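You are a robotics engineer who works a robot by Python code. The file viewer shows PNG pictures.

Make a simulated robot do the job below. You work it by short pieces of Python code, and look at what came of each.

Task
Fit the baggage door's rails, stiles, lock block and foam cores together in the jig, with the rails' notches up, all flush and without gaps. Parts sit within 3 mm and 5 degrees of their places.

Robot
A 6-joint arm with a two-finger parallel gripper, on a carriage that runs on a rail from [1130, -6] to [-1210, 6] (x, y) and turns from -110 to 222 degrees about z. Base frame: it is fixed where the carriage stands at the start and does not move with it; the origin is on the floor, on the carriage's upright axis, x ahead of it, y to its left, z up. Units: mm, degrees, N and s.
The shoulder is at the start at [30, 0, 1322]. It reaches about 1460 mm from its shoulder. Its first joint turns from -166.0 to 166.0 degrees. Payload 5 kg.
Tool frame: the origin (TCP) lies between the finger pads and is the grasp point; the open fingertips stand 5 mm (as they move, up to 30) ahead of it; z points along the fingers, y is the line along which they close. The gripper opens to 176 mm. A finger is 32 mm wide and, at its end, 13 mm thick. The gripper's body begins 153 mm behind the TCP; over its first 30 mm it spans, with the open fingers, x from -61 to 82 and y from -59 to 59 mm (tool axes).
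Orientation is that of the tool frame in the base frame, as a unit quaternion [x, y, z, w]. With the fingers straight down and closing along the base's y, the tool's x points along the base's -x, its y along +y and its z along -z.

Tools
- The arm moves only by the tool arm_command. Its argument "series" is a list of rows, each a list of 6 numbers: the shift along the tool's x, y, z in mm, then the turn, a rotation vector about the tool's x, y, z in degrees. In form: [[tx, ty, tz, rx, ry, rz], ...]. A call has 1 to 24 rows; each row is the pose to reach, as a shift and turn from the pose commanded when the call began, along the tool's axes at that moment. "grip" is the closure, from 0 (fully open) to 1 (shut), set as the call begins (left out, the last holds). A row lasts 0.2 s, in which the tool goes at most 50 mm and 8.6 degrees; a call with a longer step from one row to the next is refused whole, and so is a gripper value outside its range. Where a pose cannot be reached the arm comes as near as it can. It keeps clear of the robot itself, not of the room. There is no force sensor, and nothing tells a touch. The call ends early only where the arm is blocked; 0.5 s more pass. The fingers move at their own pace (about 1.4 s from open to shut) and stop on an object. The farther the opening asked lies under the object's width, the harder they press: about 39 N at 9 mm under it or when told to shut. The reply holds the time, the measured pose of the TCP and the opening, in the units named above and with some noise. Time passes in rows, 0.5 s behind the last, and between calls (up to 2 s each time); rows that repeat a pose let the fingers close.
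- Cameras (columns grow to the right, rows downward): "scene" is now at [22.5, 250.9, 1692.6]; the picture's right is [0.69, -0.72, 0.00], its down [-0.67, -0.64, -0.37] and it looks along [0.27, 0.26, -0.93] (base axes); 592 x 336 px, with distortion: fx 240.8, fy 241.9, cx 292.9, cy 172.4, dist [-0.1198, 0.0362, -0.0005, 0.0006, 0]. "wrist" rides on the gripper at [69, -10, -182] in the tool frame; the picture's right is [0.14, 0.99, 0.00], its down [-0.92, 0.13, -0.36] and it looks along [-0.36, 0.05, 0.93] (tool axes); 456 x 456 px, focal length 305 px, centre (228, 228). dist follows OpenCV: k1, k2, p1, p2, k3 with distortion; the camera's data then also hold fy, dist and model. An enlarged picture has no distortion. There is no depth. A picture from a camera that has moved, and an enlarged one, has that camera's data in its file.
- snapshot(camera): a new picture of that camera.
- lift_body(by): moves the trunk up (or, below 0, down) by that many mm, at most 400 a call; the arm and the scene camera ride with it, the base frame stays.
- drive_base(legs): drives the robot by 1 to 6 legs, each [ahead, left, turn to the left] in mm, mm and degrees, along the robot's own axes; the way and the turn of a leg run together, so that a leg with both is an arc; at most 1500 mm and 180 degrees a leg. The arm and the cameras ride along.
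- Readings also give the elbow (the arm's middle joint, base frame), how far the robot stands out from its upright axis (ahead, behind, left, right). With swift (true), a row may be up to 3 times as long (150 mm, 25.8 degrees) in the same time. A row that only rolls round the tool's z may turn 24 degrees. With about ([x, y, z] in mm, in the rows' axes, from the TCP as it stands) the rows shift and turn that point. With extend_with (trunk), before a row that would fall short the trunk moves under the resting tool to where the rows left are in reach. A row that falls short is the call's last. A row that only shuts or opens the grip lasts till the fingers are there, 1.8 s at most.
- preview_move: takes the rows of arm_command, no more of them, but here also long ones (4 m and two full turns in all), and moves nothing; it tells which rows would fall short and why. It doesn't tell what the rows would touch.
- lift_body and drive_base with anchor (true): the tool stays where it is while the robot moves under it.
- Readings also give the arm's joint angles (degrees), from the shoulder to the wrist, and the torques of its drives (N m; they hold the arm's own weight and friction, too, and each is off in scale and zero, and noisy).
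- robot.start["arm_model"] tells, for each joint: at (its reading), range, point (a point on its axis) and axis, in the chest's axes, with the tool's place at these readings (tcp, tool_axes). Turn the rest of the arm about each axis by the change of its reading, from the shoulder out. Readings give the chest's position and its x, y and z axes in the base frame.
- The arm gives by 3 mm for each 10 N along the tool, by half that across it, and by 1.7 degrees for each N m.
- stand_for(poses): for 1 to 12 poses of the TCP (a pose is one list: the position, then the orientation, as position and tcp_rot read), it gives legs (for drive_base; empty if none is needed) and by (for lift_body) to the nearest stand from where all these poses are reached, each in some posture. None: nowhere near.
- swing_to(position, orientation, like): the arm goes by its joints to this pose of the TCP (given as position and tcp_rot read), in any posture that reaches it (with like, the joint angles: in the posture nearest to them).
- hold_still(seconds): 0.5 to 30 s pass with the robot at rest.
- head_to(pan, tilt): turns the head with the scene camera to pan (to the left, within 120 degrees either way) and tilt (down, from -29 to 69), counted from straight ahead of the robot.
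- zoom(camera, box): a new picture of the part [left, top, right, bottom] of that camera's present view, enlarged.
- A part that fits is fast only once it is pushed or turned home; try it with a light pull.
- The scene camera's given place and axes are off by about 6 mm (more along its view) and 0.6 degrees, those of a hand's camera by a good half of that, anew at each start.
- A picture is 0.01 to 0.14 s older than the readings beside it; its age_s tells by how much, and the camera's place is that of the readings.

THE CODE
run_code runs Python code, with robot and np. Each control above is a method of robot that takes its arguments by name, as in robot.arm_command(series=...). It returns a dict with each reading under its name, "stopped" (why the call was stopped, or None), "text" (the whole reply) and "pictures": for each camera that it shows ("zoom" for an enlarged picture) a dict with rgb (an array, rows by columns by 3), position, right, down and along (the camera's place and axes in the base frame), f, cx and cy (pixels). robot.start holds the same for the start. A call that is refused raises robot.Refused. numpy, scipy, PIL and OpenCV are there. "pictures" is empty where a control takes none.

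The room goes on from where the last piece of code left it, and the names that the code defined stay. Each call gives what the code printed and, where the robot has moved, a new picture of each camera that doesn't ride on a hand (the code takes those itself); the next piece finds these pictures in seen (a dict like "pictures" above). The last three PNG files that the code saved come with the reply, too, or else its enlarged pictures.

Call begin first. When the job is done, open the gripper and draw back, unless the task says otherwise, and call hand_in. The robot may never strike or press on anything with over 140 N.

Request:
begin()

```text
The code runs in /workdir/runs/start0.
time: 0.0
position: [664.8, 163.0, 1001.0]
tcp_rot: [0.0, 1.0, -0.001, 0.0]
grip_width: 175.9
joint angles: [-14.3, 42.7, 0.0, 120.2, 0.0, 17.1, 14.3]
joint torques: [1.65, -55.58, -0.63, -10.06, -0.1, 0.12, 0.21]
elbow: [487.3, 116.9, 1768.6]
trunk travel left (down, up): [-289.0, 61.0]
robot x, y, heading: [1.0, 0.3, 0.1]
stands out: [1361.0, 1441.0, 415.0, 247.0]
chest position: [-0.3, 0.7, 1322.7]
chest axes: [[1.0, 0.0, 0.0], [0.0, 1.0, 0.0], [0.0, 0.0, 1.0]]
head pan, tilt: [43.9, 68.1]
at 0 s; pictures: scene
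```

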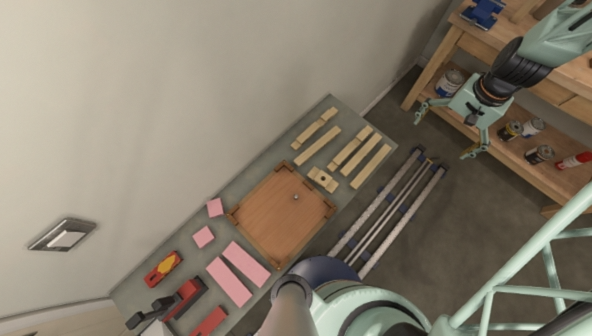

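```python
import pprint
for k,v in robot.start.items():
    if k!='pictures':
        print(k, v)
print(robot.start['pictures']['scene'].keys())
print({k:v for k,v in robot.start['pictures']['scene'].items() if k!='rgb'})
from PIL import Image
r=robot.zoom(camera='scene', box=[180,90,420,320])
print(r['text'])
Image.fromarray(r['pictures']['zoom']['rgb']).save('z0.png')
print({k:v for k,v in r['pictures']['zoom'].items() if k!='rgb'}, r['pictures']['zoom']['rgb'].shape)
```

```text
stopped None
text time: 0.0
position: [664.8, 163.0, 1001.0]
tcp_rot: [0.0, 1.0, -0.001, 0.0]
grip_width: 175.9
joint angles: [-14.3, 42.7, 0.0, 120.2, 0.0, 17.1, 14.3]
joint torques: [1.65, -55.58, -0.63, -10.06, -0.1, 0.12, 0.21]
elbow: [487.3, 116.9, 1768.6]
trunk travel left (down, up): [-289.0, 61.0]
robot x, y, heading: [1.0, 0.3, 0.1]
stands out: [1361.0, 1441.0, 415.0, 247.0]
chest position: [-0.3, 0.7, 1322.7]
chest axes: [[1.0, 0.0, 0.0], [0.0, 1.0, 0.0], [0.0, 0.0, 1.0]]
head pan, tilt: [43.9, 68.1]
time 0.0
position [664.8, 163.0, 1001.0]
tcp_rot [0.0, 1.0, -0.001, 0.0]
grip_width 175.9
joint angles [-14.3, 42.7, 0.0, 120.2, 0.0, 17.1, 14.3]
joint torques [1.65, -55.58, -0.63, -10.06, -0.1, 0.12, 0.21]
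elbow [487.3, 116.9, 1768.6]
trunk travel left (down, up) [-289.0, 61.0]
robot x, y, heading [1.0, 0.3, 0.1]
stands out [1361.0, 1441.0, 415.0, 247.0]
chest position [-0.3, 0.7, 1322.7]
chest axes [[1.0, 0.0, 0.0], [0.0, 1.0, 0.0], [0.0, 0.0, 1.0]]
head pan, tilt [43.9, 68.1]
arm_model {'at': [-14.32, 42.67, 0.0, 120.23, -0.01, 17.11, 14.33], 'range': [[-164.0, 164.0], [-84.0, 118.0], [0.0, 0.0], [2.0, 147.0], [-164.0, 164.0], [-115.0, 115.0], [-172.0, 172.0]], 'point': [[30.0, 0.0, -178.0], [30.0, 0.0, 0.0], [158.0, 32.7, 143.3], [488.7, 117.1, 447.1], [573.2, 138.7, 316.5], [664.4, 161.9, 10.8], [664.4, 161.9, -59.2]], 'axis': [[0.0, 0.0, -1.0], [-0.2474, 0.9689, 0.0], [0.0, 0.0, 0.0], [-0.2474, 0.9689, 0.0], [0.2849, 0.0727, -0.9558], [-0.2475, 0.9689, 0.0], [-0.0001, -0.0001, -1.0]], 'slides': [False, False, False, False, False, False, False], 'tcp': [664.4, 161.9, -322.2], 'tool_axes': [[-1.0, 0.0, 0.0001], [0.0, 1.0, -0.0001], [-0.0001, -0.0001, -1.0]]}
dict_keys(['position', 'right', 'down', 'along', 'f', 'cx', 'cy', 'fy', 'dist', 'model', 'age_s', 'rgb'])
{'position': array([  22.5,  250.9, 1692.6]), 'right': array([ 0.6938, -0.7201,  0.    ]), 'down': array([-0.6681, -0.6437, -0.3731]), 'along': array([ 0.2687,  0.2589, -0.9278]), 'f': 240.8, 'cx': 292.9, 'cy': 172.4, 'fy': 241.9, 'dist': array([-0.1198,  0.0362, -0.0005,  0.0006,  0.    ]), 'model': 'radial', 'age_s': 0.111}
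1.37 times; it has an f, cx and cy of its own
{'position': array([  22.5,  250.9, 1692.6]), 'right': array([ 0.6938, -0.7201,  0.    ]), 'down': array([-0.6681, -0.6437, -0.3731]), 'along': array([ 0.2687,  0.2589, -0.9278]), 'f': 330.6, 'cx': 285.3, 'cy': 117.6, 'age_s': 0.111} (335, 592, 3)
at 0 s; pictures: z0.png
```

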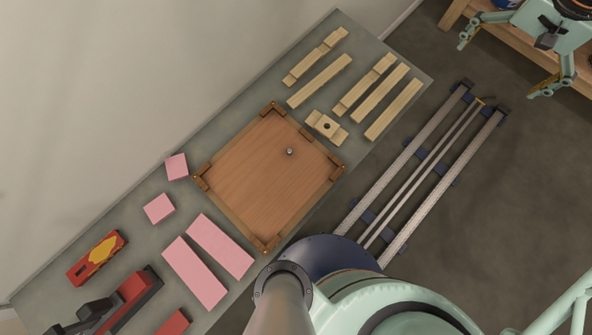

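```python
def save(p,name,scale=1):
    im=Image.fromarray(p['rgb'])
    if scale!=1: im=im.resize((int(im.width*scale),int(im.height*scale)),Image.LANCZOS)
    im.save(name)
def cd(p): return {k:v for k,v in p.items() if k!='rgb'}
r=robot.head_to(pan=90,tilt=62)
print(r['text'])
s=robot.snapshot(camera='scene')['pictures']['scene']
print(cd(s))
save(s,'s0.png',2)
```

```text
time: 1.5
position: [664.8, 163.0, 1001.0]
tcp_rot: [0.0, 1.0, -0.001, 0.0]
grip_width: 175.9
joint angles: [-14.3, 42.7, 0.0, 120.2, 0.0, 17.1, 14.3]
joint torques: [0.9, -55.7, -0.37, -9.41, -0.09, 0.02, 0.24]
elbow: [487.3, 116.9, 1768.6]
trunk travel left (down, up): [-289.0, 61.0]
robot x, y, heading: [1.0, 0.3, 0.1]
stands out: [1361.0, 1441.0, 369.0, 247.0]
chest position: [-0.3, 0.7, 1322.7]
chest axes: [[1.0, 0.0, 0.0], [0.0, 1.0, 0.0], [0.0, 0.0, 1.0]]
head pan, tilt: [89.9, 62.1]
{'position': array([ -19.8,  277. , 1699.2]), 'right': array([ 1.    , -0.0022,  0.    ]), 'down': array([-0.0019, -0.8836, -0.4683]), 'along': array([ 0.001 ,  0.4683, -0.8836]), 'f': 240.8, 'cx': 292.9, 'cy': 172.4, 'fy': 241.9, 'dist': array([-0.1198,  0.0362, -0.0005,  0.0006,  0.    ]), 'model': 'radial', 'age_s': 0.124}
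at 2 s; pictures: scene, s0.png
```

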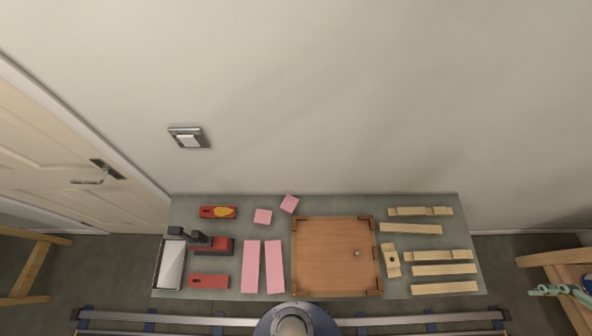

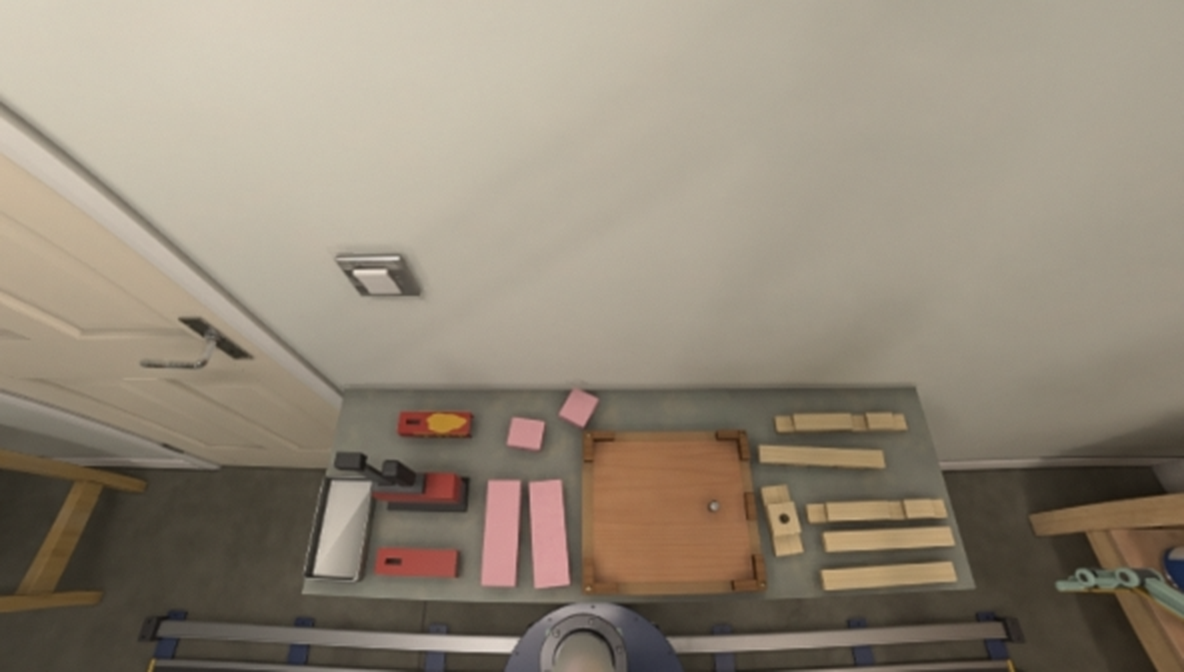

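```python
Z={}
for n,b in dict(a=[365,195,485,305],b=[280,205,395,305],c=[225,185,310,305]).items():
    p=robot.zoom(camera='scene', box=b)['pictures']['zoom']; Z[n]=p
    save(p,f'z{n}.png',2); print(cd(p))
```

```text
{'position': array([ -19.8,  277. , 1699.2]), 'right': array([ 1.    , -0.0022,  0.    ]), 'down': array([-0.0019, -0.8836, -0.4683]), 'along': array([ 0.001 ,  0.4683, -0.8836]), 'f': 659.2, 'cx': -92.2, 'cy': -62.4, 'age_s': 0.124}
{'position': array([ -19.8,  277. , 1699.2]), 'right': array([ 1.    , -0.0022,  0.    ]), 'down': array([-0.0019, -0.8836, -0.4683]), 'along': array([ 0.001 ,  0.4683, -0.8836]), 'f': 753.0, 'cx': 148.2, 'cy': -101.8, 'age_s': 0.124}
{'position': array([ -19.8,  277. , 1699.2]), 'right': array([ 1.    , -0.0022,  0.    ]), 'down': array([-0.0019, -0.8836, -0.4683]), 'along': array([ 0.001 ,  0.4683, -0.8836]), 'f': 641.5, 'cx': 367.1, 'cy': -33.6, 'age_s': 0.124}
at 2 s; pictures: za.png, zb.png, zc.png
```

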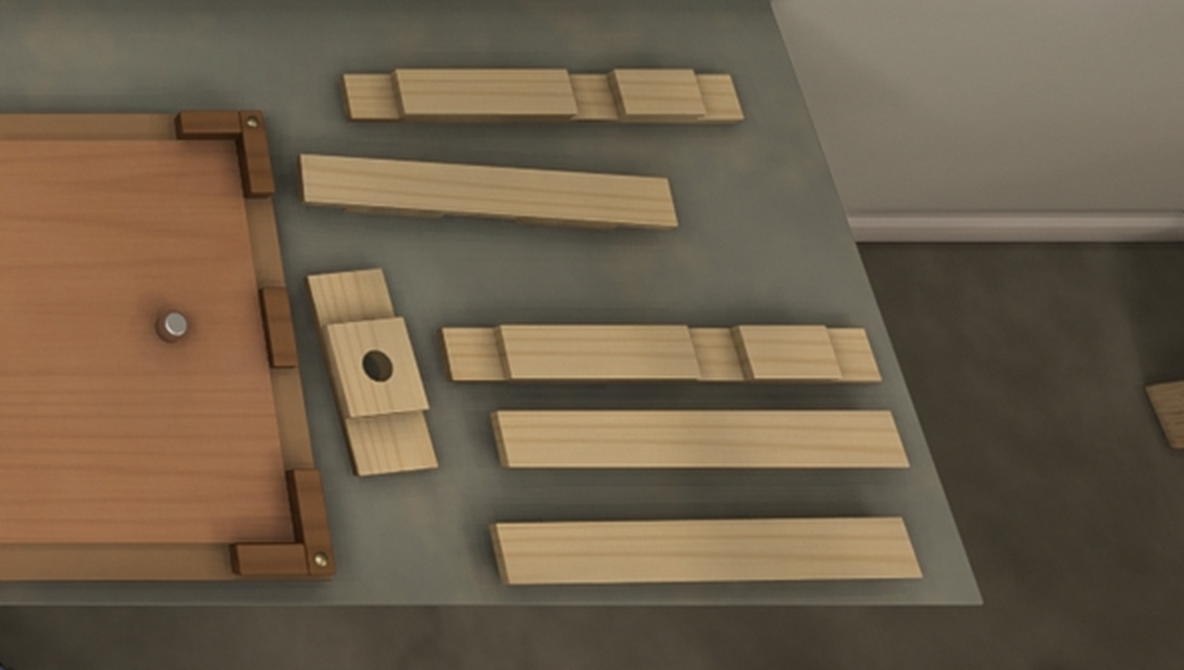

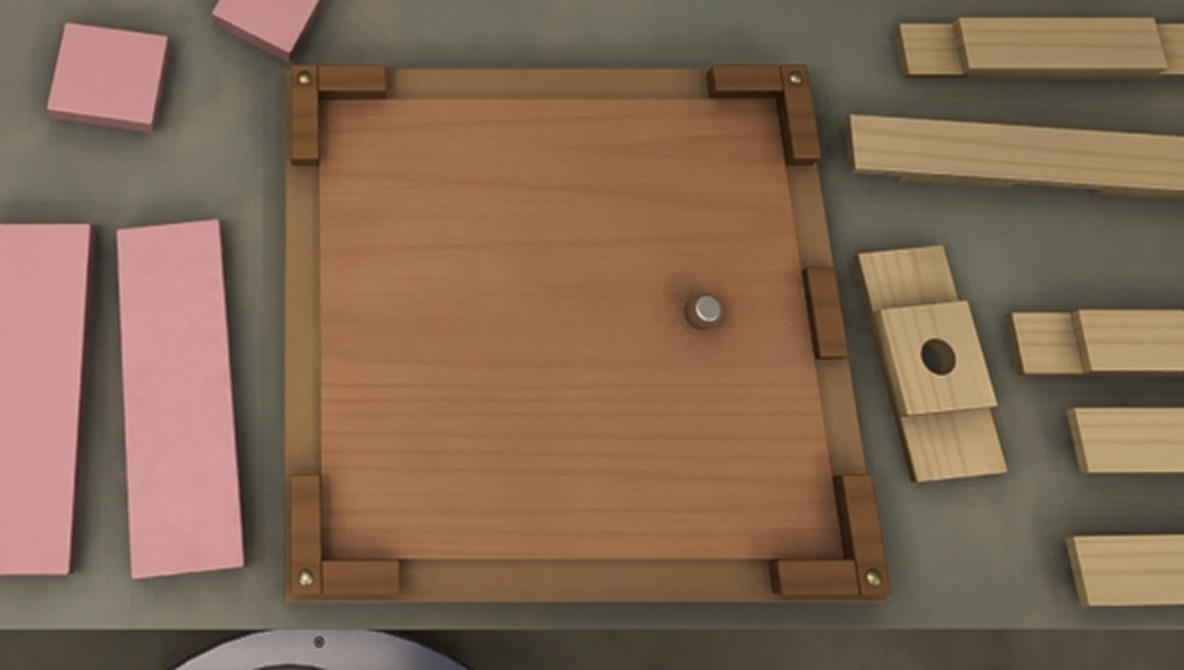

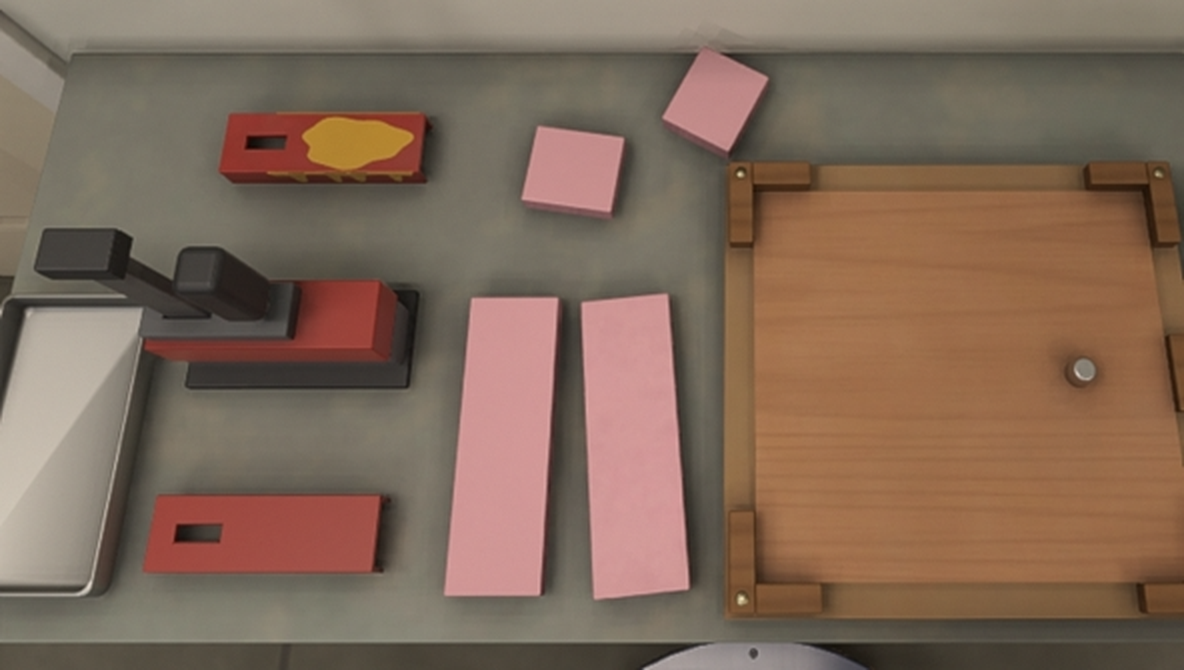

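```python
w=robot.snapshot(camera='wrist')['pictures']['wrist']
print(cd(w)); save(w,'w0.png',2)
```

```text
{'position': array([ 594.6,  154. , 1181.9]), 'right': array([-1.386e-01,  9.903e-01,  2.000e-04]), 'down': array([0.9229, 0.1291, 0.3628]), 'along': array([ 0.3592,  0.0504, -0.9319]), 'f': 304.9, 'cx': 228.0, 'cy': 228.0, 'age_s': 0.122}
at 2 s; pictures: w0.png
```

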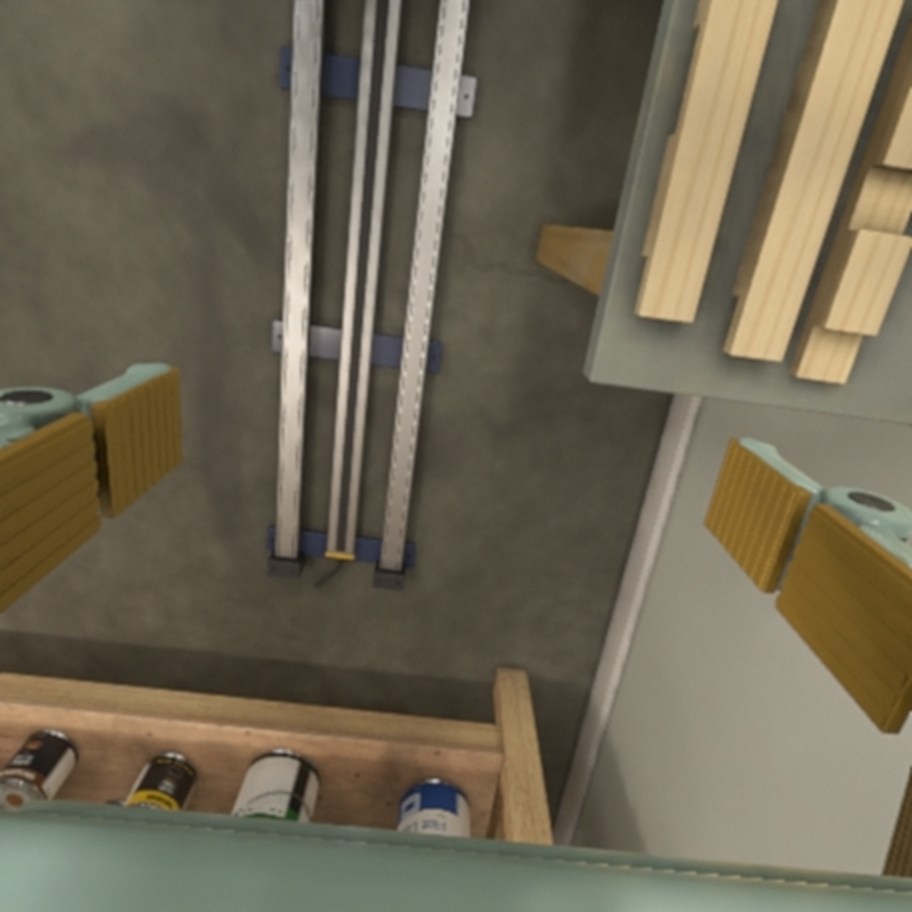

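```python
import cv2
from scipy.spatial.transform import Rotation as Rot
def ray(p,u,v):
    fy=p.get('fy',p['f'])
    if 'dist' in p:
        K=np.array([[p['f'],0,p['cx']],[0,fy,p['cy']],[0,0,1]])
        x,y=cv2.undistortPointsIter(np.array([[[u,v]]],float),K,np.array(p['dist']),None,None,(3,100,1e-9))[0,0]
    else:
        x=(u-p['cx'])/p['f']; y=(v-p['cy'])/fy
    d=np.array(p['along'])+x*np.array(p['right'])+y*np.array(p['down'])
    return np.array(p['position'],float), d/np.linalg.norm(d)
def onz(p,u,v,z):
    o,d=ray(p,u,v); return o+d*(z-o[2])/d[2]
def tri(obs):
    A=np.zeros((3,3));b=np.zeros(3);R=[]
    for p,u,v in obs:
        o,d=ray(p,u,v);M=np.eye(3)-np.outer(d,d);A+=M;b+=M@o;R.append((o,M))
    X=np.linalg.solve(A,b)
    return X,[round(float(np.linalg.norm(M@(X-o))),1) for o,M in R]
np.set_printoptions(precision=2,suppress=True,linewidth=150)
print(tri([(w,588/2,378/2),(Z['a'],982/2,603/2)]))
print(tri([(w,637/2,316/2),(Z['a'],921/2,577/2)]))
print(tri([(w,693/2,322/2),(Z['a'],903/2,517/2)]))
print(tri([(w,725/2,354/2),(Z['a'],909/2,466/2)]))
print(tri([(w,846/2,383/2),(Z['a'],864/2,328/2)]))
```

```text
(array([680.73, 256.68, 791.52]), [3.9, 3.9])
(array([634.61, 271.4 , 812.34]), [3.0, 3.0])
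(array([633.02, 303.58, 816.69]), [2.8, 2.8])
(array([650.3 , 331.27, 811.76]), [3.8, 3.8])
(array([658.13, 414.54, 805.7 ]), [2.7, 2.7])
at 2 s; pictures: none, as the robot has not moved
```

```python
def P(n,pts,z):
    return np.array([onz(Z[n],u/2,v/2,z) for u,v in pts])
print('bench far', P('a',[(771,0)],790), P('c',[(70,53),(1100,53)],790))
print('rail far',P('a',[(343,74),(729,74),(744,119),(349,120)],802))
print('rail far blocks',P('a',[(395,69),(568,69),(577,114),(402,114),(613,69),(693,69),(705,114)],814))
print('rail near',P('a',[(443,328),(864,328),(881,380),(452,380)],802))
print('stile1',P('a',[(301,154),(668,178),(678,227),(304,201)],814))
print('stile2',P('a',[(497,410),(891,410),(909,466),(508,466)],814))
print('stile3',P('a',[(496,523),(903,517),(921,577),(508,584)],814))
print('lock',P('a',[(309,275),(382,268),(438,467),(360,475)],802),P('a',[(327,323),(402,317),(428,408),(351,416),(377,365)],814))
print('jig inner',P('b',[(320,99),(779,99),(843,559),(322,559)],800))
print('pin',P('b',[(707,308)],820))
print('foam',P('c',[(471,297),(559,297),(542,595),(444,595)],814),P('c',[(582,302),(668,293),(690,589),(594,599)],814))
print('foam s',P('c',[(538,126),(625,137),(611,210),(521,200)],814),P('c',[(705,47),(769,77),(728,149),(663,119)],814))
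print('tool',P('c',[(40,230),(200,250)],950))
```

```text
bench far [[691.04 652.33 790.  ]] [[-526.49  656.04  790.  ]
 [ 260.5   654.31  790.  ]]
rail far [[357.   591.22 802.  ]
 [632.28 590.61 802.  ]
 [632.   557.53 802.  ]
 [354.8  557.42 802.  ]]
rail far blocks [[389.32 590.62 814.  ]
 [511.27 590.36 814.  ]
 [508.69 557.6  814.  ]
 [387.36 557.87 814.  ]
 [543.   590.29 814.  ]
 [599.39 590.16 814.  ]
 [597.43 557.41 814.  ]]
rail near [[389.29 417.69 802.  ]
 [663.6  417.09 802.  ]
 [662.55 385.22 802.  ]
 [387.88 385.82 802.  ]]
stile1 [[312.41 529.81 814.  ]
 [558.13 512.72 814.  ]
 [554.75 479.82 814.  ]
 [308.81 497.68 814.  ]]
stile2 [[406.55 366.66 814.  ]
 [652.96 366.12 814.  ]
 [651.71 334.09 814.  ]
 [405.48 334.63 814.  ]]
stile3 [[390.45 303.23 814.  ]
 [637.08 305.95 814.  ]
 [635.32 273.96 814.  ]
 [389.65 270.84 814.  ]]
lock [[307.96 451.55 802.  ]
 [357.32 455.98 802.  ]
 [367.55 334.94 802.  ]
 [318.14 330.51 802.  ]] [[309.82 419.06 814.  ]
 [358.89 422.66 814.  ]
 [363.65 367.92 814.  ]
 [314.56 363.37 814.  ]
 [336.86 393.42 814.  ]]
jig inner [[ -4.82 544.38 800.  ]
 [275.49 543.77 800.  ]
 [271.43 293.1  800.  ]
 [ -6.13 293.71 800.  ]]
pin [[210.39 418.27 820.  ]]
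foam [[-198.04  466.77  814.  ]
 [-138.31  466.64  814.  ]
 [-137.63  286.89  814.  ]
 [-197.71  287.02  814.  ]] [[-122.52  463.27  814.  ]
 [ -64.39  469.15  814.  ]
 [ -46.93  289.97  814.  ]
 [-105.64  284.64  814.  ]]
foam s [[-161.01  588.34  814.  ]
 [ -97.79  579.9   814.  ]
 [-105.59  526.53  814.  ]
 [-169.18  533.81  814.  ]] [[-40.78 649.82 814.  ]
 [  6.59 625.82 814.  ]
 [-23.62 570.76 814.  ]
 [-70.75 593.46 814.  ]]
tool [[-427.99  476.98  950.  ]
 [-331.54  464.99  950.  ]]
at 2 s; pictures: none, as the robot has not moved
```

```python
def proj(p,X):
    X=np.atleast_2d(np.array(X,float))-np.array(p['position'])
    x=X@np.array(p['right']);y=X@np.array(p['down']);z=X@np.array(p['along'])
    x=x/z;y=y/z
    if 'dist' in p:
        k1,k2,p1,p2,k3=p['dist'];r2=x*x+y*y;f=1+k1*r2+k2*r2*r2+k3*r2**3
        x,y=x*f+2*p1*x*y+p2*(r2+2*x*x), y*f+p1*(r2+2*y*y)+2*p2*x*y
    return np.c_[x*p['f']+p['cx'],y*p.get('fy',p['f'])+p['cy']]
r=robot.head_to(pan=-8,tilt=42)
s=robot.snapshot(camera='scene')['pictures']['scene']
c=proj(s,[665,163,1130])[0]; print(c)
G={}
ims=[]
for g in [0,0.6,0.82]:
    r=robot.arm_command(series=[[0]*6],grip=g)
    print(g,r['grip_width'],r['position'])
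    p=robot.zoom(camera='scene',box=[c[0]-50,c[1]-60,c[0]+50,c[1]+50])['pictures']['zoom']
    w=robot.snapshot(camera='wrist')['pictures']['wrist']
    G[g]=(r,p,w)
    ims.append(p['rgb'][:,130:460])
Image.fromarray(np.hstack(ims)).resize((1584,536),Image.LANCZOS).save('g.png')
Image.fromarray(np.hstack([G[g][2]['rgb'] for g in G])).save('gw.png')
```

```text
[278.86 184.99]
0 175.9 [664.7, 163.0, 1001.0]
0.6 70.6 [664.7, 163.0, 1000.9]
0.82 31.4 [664.7, 163.0, 1001.0]
at 6 s; pictures: scene, g.png, gw.png
```

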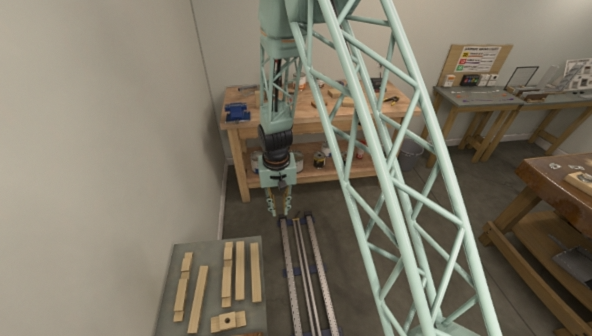

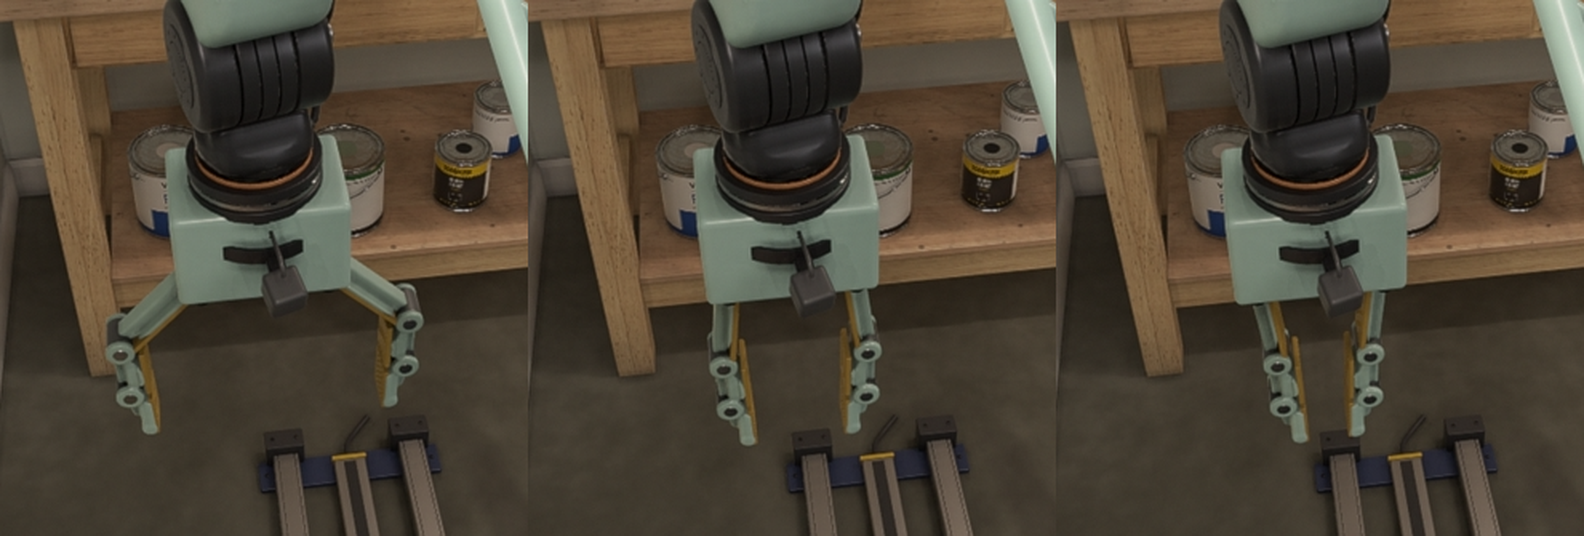

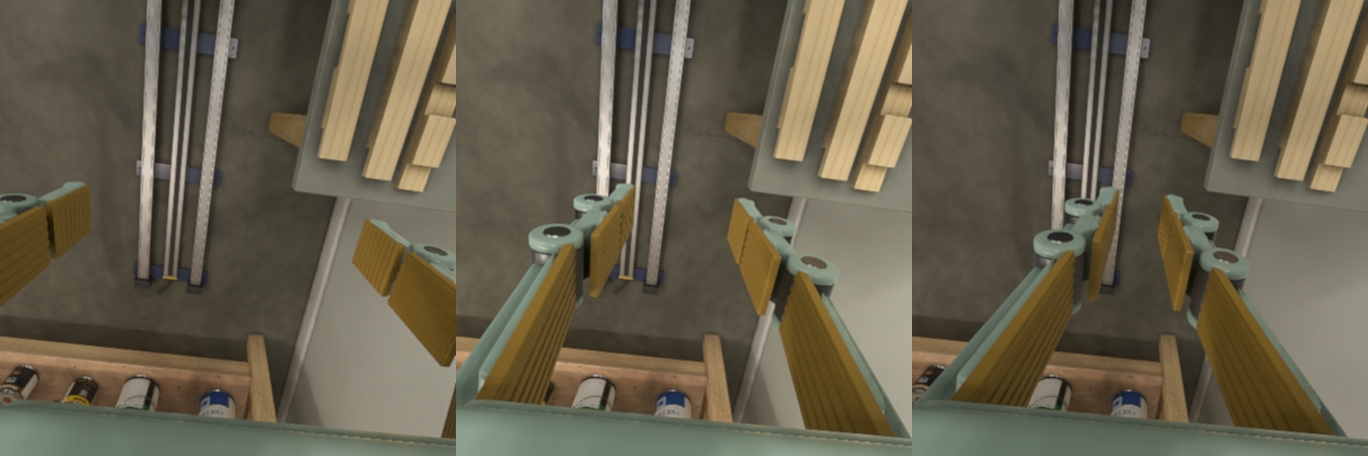

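```python
FT={}
for g in [0.82,0.72,0.62]:
    r=robot.arm_command(series=[[0]*6],grip=g)
    p=robot.zoom(camera='wrist',box=[150,160,320,330])['pictures']['zoom']
    FT[g]=(r,p); print(g,r['grip_width'],r['position'],r['tcp_rot'],cd(p))
    save(p,f'ft{int(g*100)}.png',2)
```

```text
0.82 31.4 [664.7, 163.0, 1001.0] [0.0, 1.0, -0.001, 0.0] {'position': array([ 594.6,  154. , 1181.9]), 'right': array([-0.14,  0.99,  0.  ]), 'down': array([0.92, 0.13, 0.36]), 'along': array([ 0.36,  0.05, -0.93]), 'f': 817.8, 'cx': 209.2, 'cy': 182.4, 'age_s': 0.112}
0.72 49.8 [664.7, 163.0, 1001.0] [0.0, 1.0, -0.001, 0.0] {'position': array([ 594.6,  154. , 1181.9]), 'right': array([-0.14,  0.99,  0.  ]), 'down': array([0.92, 0.13, 0.36]), 'along': array([ 0.36,  0.05, -0.93]), 'f': 817.8, 'cx': 209.2, 'cy': 182.4, 'age_s': 0.115}
0.62 66.3 [664.7, 163.0, 1001.0] [0.0, 1.0, -0.001, 0.0] {'position': array([ 594.6,  154. , 1181.9]), 'right': array([-0.14,  0.99,  0.  ]), 'down': array([0.92, 0.13, 0.36]), 'along': array([ 0.36,  0.05, -0.93]), 'f': 817.8, 'cx': 209.2, 'cy': 182.4, 'age_s': 0.119}
at 8 s; pictures: scene, ft82.png, ft72.png, ft62.png
```

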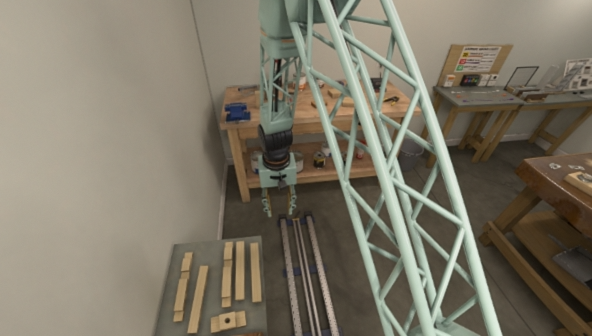

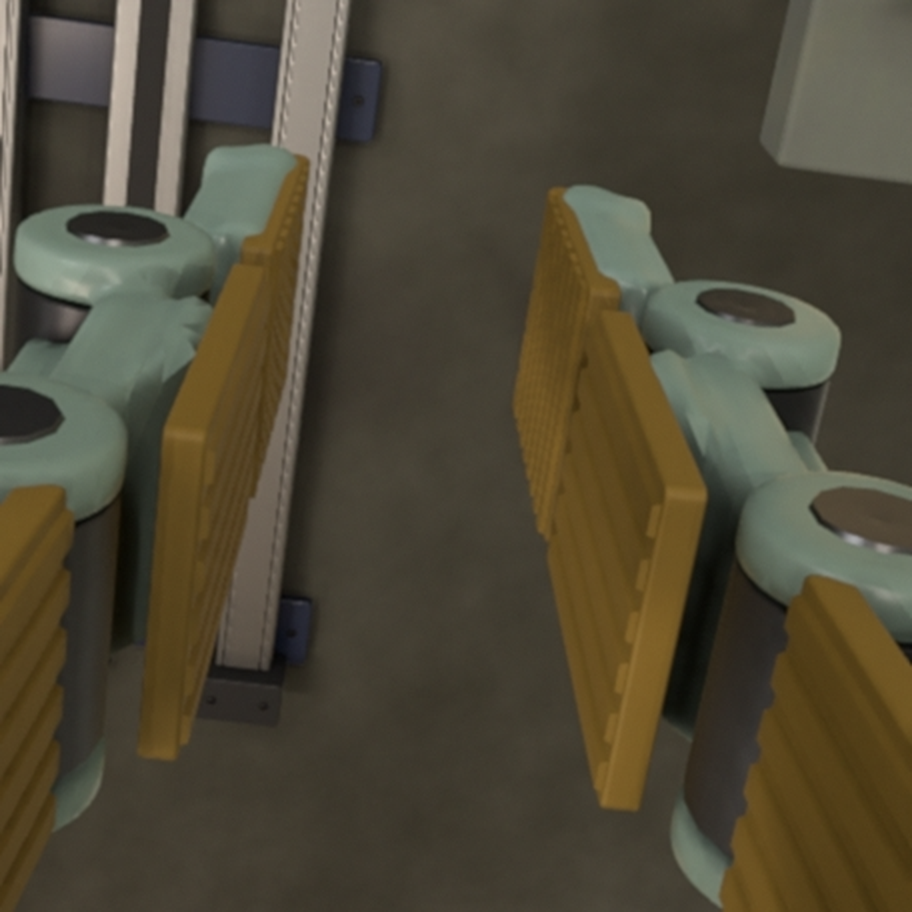

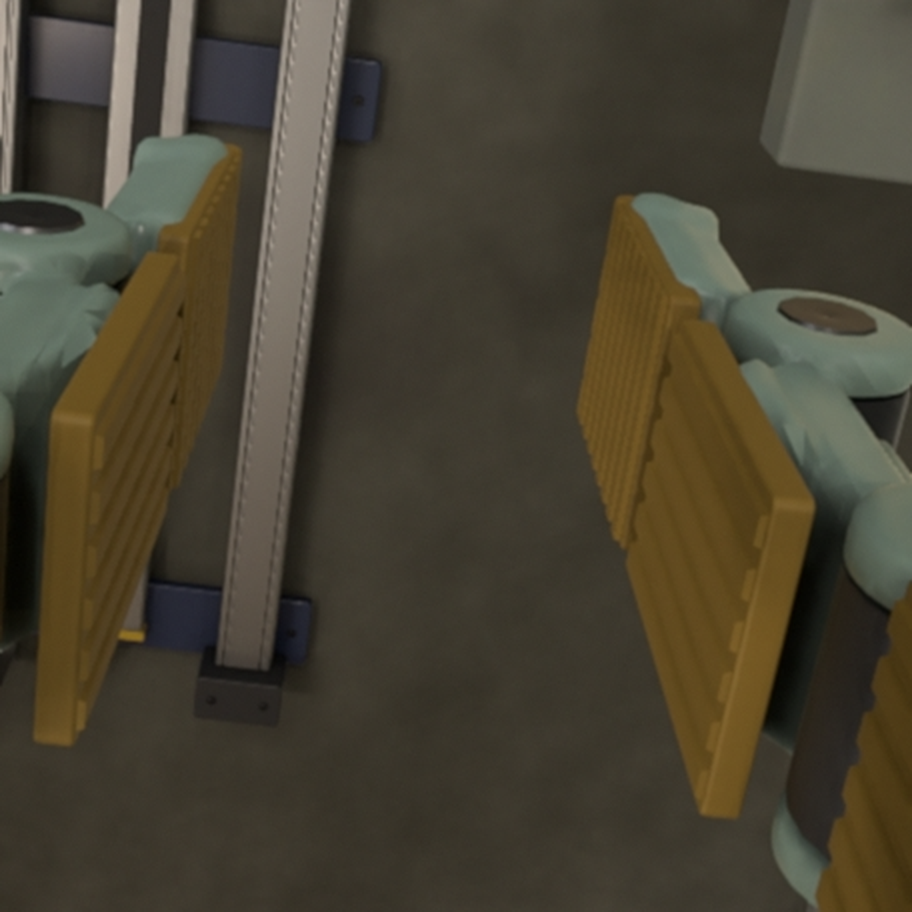

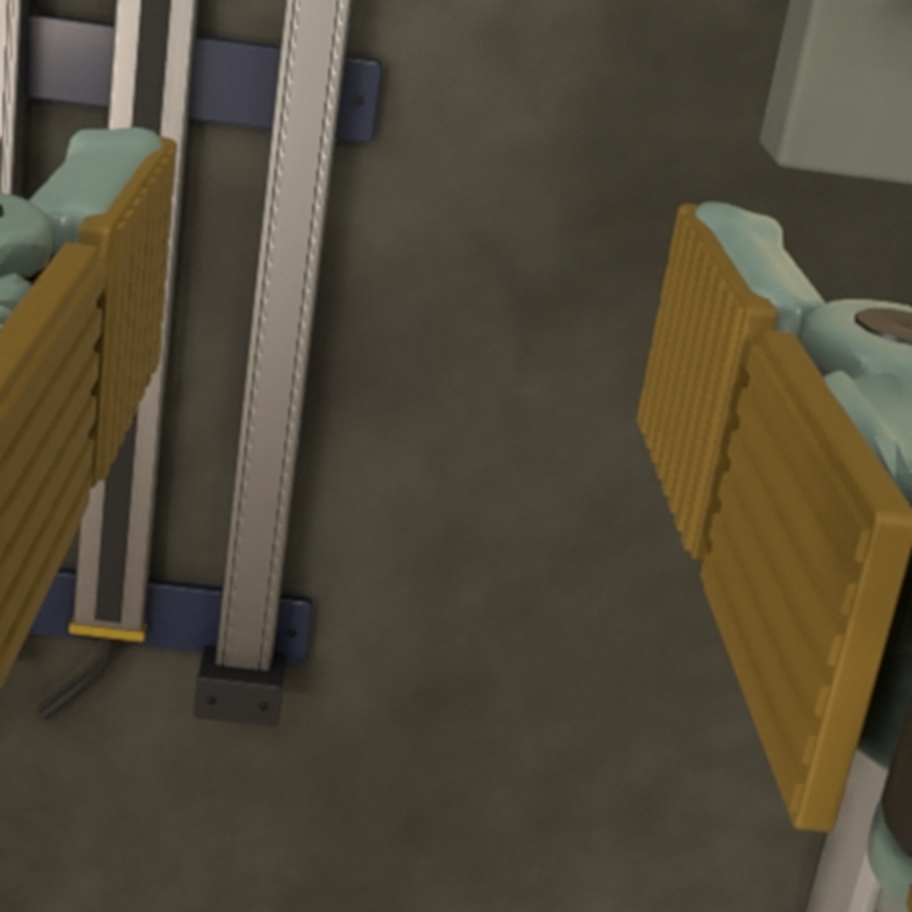

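```python
print('skirting foot',P('a',[(1000,241)],0), 'top at z=80/100',P('a',[(1000,211)],80),P('a',[(1000,211)],100))
def Rdown(phi,tilt=0.0,roll=0.0):
    # tool x azimuth phi (deg); tilt about tool y, roll about tool x
    c,s=np.cos(np.radians(phi)),np.sin(np.radians(phi))
    x=np.array([c,s,0]);z=np.array([0,0,-1.]);y=np.cross(z,x)
    return np.c_[x,y,z]@Rot.from_rotvec([0,np.radians(tilt),0]).as_matrix()@Rot.from_rotvec([np.radians(roll),0,0]).as_matrix()
class S: pass
st=S()
def meas(r): return np.array(r['position'],float),Rot.from_quat(r['tcp_rot']).as_matrix()
def sync(r):
    st.p,st.R=meas(r); st.last=r
def rows_to(p0,R0,p1,R1,step=40,astep=7):
    d=R0.T@(np.array(p1,float)-p0); rv=Rot.from_matrix(R0.T@R1).as_rotvec(degrees=True)
    n=max(1,int(np.ceil(max(np.linalg.norm(d)/step,np.linalg.norm(rv)/astep))))
    return [list(map(float,np.r_[d*k/n,rv*k/n])) for k in range(1,n+1)]
def go(p,R=None,step=40,astep=7,grip=None,hold=0,quiet=False):
    p=np.array(p,float); R=st.R if R is None else R
    while True:
        rows=rows_to(st.p,st.R,p,R,step,astep)
        last=len(rows)<=24-hold
        rows=rows+[rows[-1]]*hold if last else rows[:22]
        kw={} if grip is None else dict(grip=grip)
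        r=robot.arm_command(series=rows,**kw); st.last=r
        e=np.array(rows[-1])
        st.p=st.p+st.R@e[:3]; st.R=st.R@Rot.from_rotvec(e[3:],degrees=True).as_matrix()
        if r['stopped']:
            print('STOPPED',r['text']); sync(r); raise RuntimeError('stopped')
        if last: break
    if not quiet: show(r)
    return r
def err(r=None):
    r=r or st.last
    pm,Rm=meas(r); return pm-st.p, Rot.from_matrix(Rm@st.R.T).as_rotvec(degrees=True)
def show(r=None):
    r=r or st.last
    e=err(r); print('pos',np.array(r['position']),'err',e[0],e[1],'w',r['grip_width'],'j',r['joint angles'],'elb',r['elbow'])
def gw(w): return float(np.clip(1-w/176.,0,1))
def grip(w,hold=2):
    r=robot.arm_command(series=[[0]*6]*1,grip=gw(w)); st.last=r
    if hold: r=robot.arm_command(series=[[0]*6]*hold); st.last=r
    show(r); return r
r=robot.drive_base(legs=[[-300,0,0]]); print(r['text']); sync(r)
r=robot.head_to(pan=30,tilt=60)
```

```text
skirting foot [[1487.11  647.78    0.  ]] top at z=80/100 [[1431.49  666.54   80.  ]] [[1413.56  661.73  100.  ]]
time: 10.2
position: [364.5, 163.7, 999.4]
tcp_rot: [0.0, 1.0, -0.001, 0.0]
grip_width: 66.8
joint angles: [-14.3, 42.7, 0.0, 120.3, 0.0, 17.1, 14.3]
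joint torques: [1.1, -55.4, -0.02, -9.87, -0.1, -0.01, 0.18]
elbow: [188.1, 118.7, 1770.2]
trunk travel left (down, up): [-289.0, 61.0]
robot x, y, heading: [-297.4, 0.9, -0.0]
stands out: [1660.0, 1141.0, 347.0, 247.0]
chest position: [-299.7, 2.2, 1321.8]
chest axes: [[1.0, -0.0006, 0.0], [0.0006, 1.0, -0.0001], [0.0, 0.0001, 1.0]]
head pan, tilt: [-8.0, 42.0]
at 12 s; pictures: scene
```

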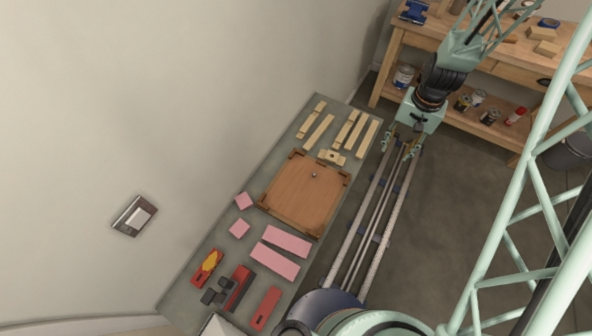

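```python
import time
def hires(n=3,box=(0,0,456,456),camera='wrist'):
    l,t,rr,b=box; w=(rr-l)/n; h=(b-t)/n; T=[]
    for j in range(n):
        for i in range(n):
            T.append(robot.zoom(camera=camera,box=[l+i*w,t+j*h,l+(i+1)*w,t+(j+1)*h])['pictures']['zoom'])
    return T
def stitch(T):
    f=T[0]['f']; H,W=T[0]['rgb'].shape[:2]
    x0=min(-p['cx']/p['f'] for p in T); y0=min(-p['cy']/p['f'] for p in T)
    x1=max((W-p['cx'])/p['f'] for p in T); y1=max((H-p['cy'])/p['f'] for p in T)
    cx,cy=-x0*f,-y0*f; WW,HH=int(round((x1-x0)*f)),int(round((y1-y0)*f))
    acc=np.zeros((HH,WW,3));wt=np.zeros((HH,WW))
    for p in T:
        s=f/p['f']
        # pixel centres at +0.5 in the camera's coordinates
        M=np.array([[s,0,cx-s*p['cx']+0.5*s-0.5],[0,s,cy-s*p['cy']+0.5*s-0.5]])
        a=cv2.warpAffine(p['rgb'].astype(np.float32),M,(WW,HH),flags=cv2.INTER_LINEAR,borderMode=cv2.BORDER_CONSTANT)
        m=cv2.warpAffine(np.ones((H,W),np.float32),M,(WW,HH),flags=cv2.INTER_LINEAR,borderMode=cv2.BORDER_CONSTANT)
        acc+=a;wt+=m
    out=dict(rgb=np.clip(acc/np.maximum(wt,1e-3)[...,None],0,255).astype(np.uint8),f=f,cx=cx,cy=cy)
    for k in ['position','right','down','along']: out[k]=np.mean([p[k] for p in T],0)
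    return out
V={}
def view(name,n=3,box=(0,0,456,456),sv=True):
    t=time.time(); T=hires(n,box); p=stitch(T); p['cmd']=(st.p.copy(),st.R.copy()); p['meas']=meas(st.last); p['w']=st.last['grip_width']; p['j']=st.last['joint angles']
    V[name]=p
    if sv: save(p,name+'.png')
    return p
r=robot.arm_command(series=[[0]*6],grip=0); sync(r)
go([100,420,960],Rdown(180),hold=2)
t=time.time()
p=view('j1'); print(time.time()-t); print(cd(p))
```

```text
pos [101.5 420.9 962. ] err [1.5 0.9 2. ] [-0.11  0.   -0.11] w 176.0 j [-48.6, 43.8, 0.0, 132.3, -0.5, 3.9, 49.2] elb [46.3, 363.9, 1757.6]
8.13655972480774
{'f': 914.6, 'cx': 684.0, 'cy': 684.0, 'position': array([  31.8,  412.4, 1142.2]), 'right': array([-0.14,  0.99, -0.  ]), 'down': array([0.92, 0.13, 0.36]), 'along': array([ 0.36,  0.05, -0.93]), 'cmd': (array([100., 420., 960.]), array([[-1.,  0.,  0.],
       [ 0.,  1., -0.],
       [-0.,  0., -1.]])), 'meas': (array([101.5, 420.9, 962. ]), array([[-1.,  0., -0.],
       [ 0.,  1., -0.],
       [-0., -0., -1.]])), 'w': 176.0, 'j': [-48.6, 43.8, 0.0, 132.3, -0.5, 3.9, 49.2]}
at 16 s; pictures: scene, j1.png
```

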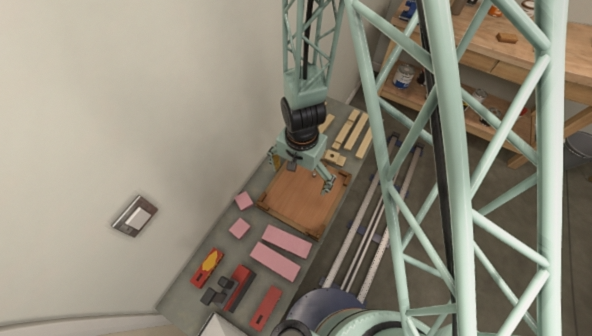

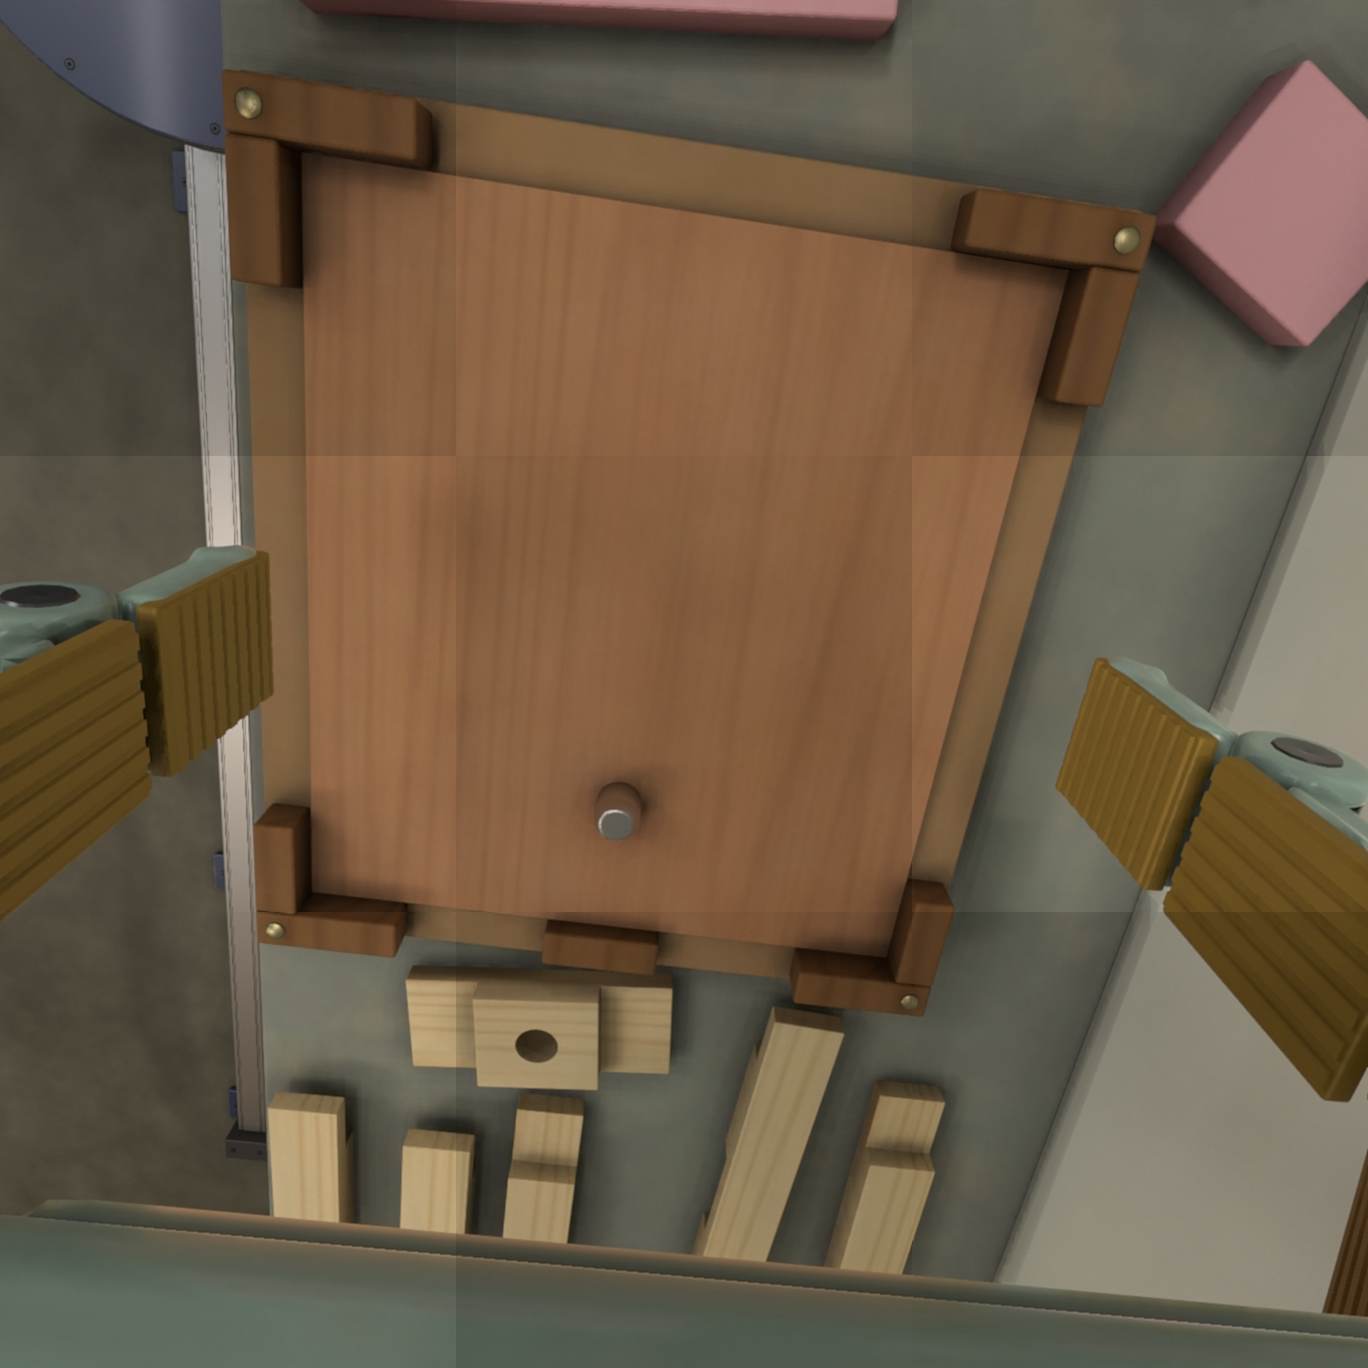

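```python
go([135,390,960],Rdown(270),hold=2); view('j2')
go([160,440,930],Rdown(350),hold=2); view('j3')
go([135,450,940],Rdown(90),hold=2) if False else None
go([135,420,950],Rdown(225),hold=2); view('j4')
```

```text
pos [134.5 390.4 959.3] err [-0.5  0.4 -0.7] [ 0.32 -0.16  0.16] w 176.0 j [-43.7, 43.8, 0.0, 132.2, 3.3, 3.9, -49.8] elb [78.8, 334.0, 1758.7]
pos [160.1 438.8 929.8] err [ 0.1 -1.2 -0.2] [ 0.23 -0.02 -0.1 ] w 176.0 j [-45.5, 47.8, 0.0, 125.1, 0.1, 7.0, -124.5] elb [90.4, 364.8, 1722.2]
pos [135.9 419.3 951.7] err [ 0.9 -0.7  1.7] [ 0.04 -0.11 -0.23] w 176.0 j [-46.0, 45.2, 0.0, 129.4, -1.3, 5.2, 2.4] elb [70.9, 355.0, 1746.7]
at 26 s; pictures: scene, j2.png, j3.png, j4.png
```

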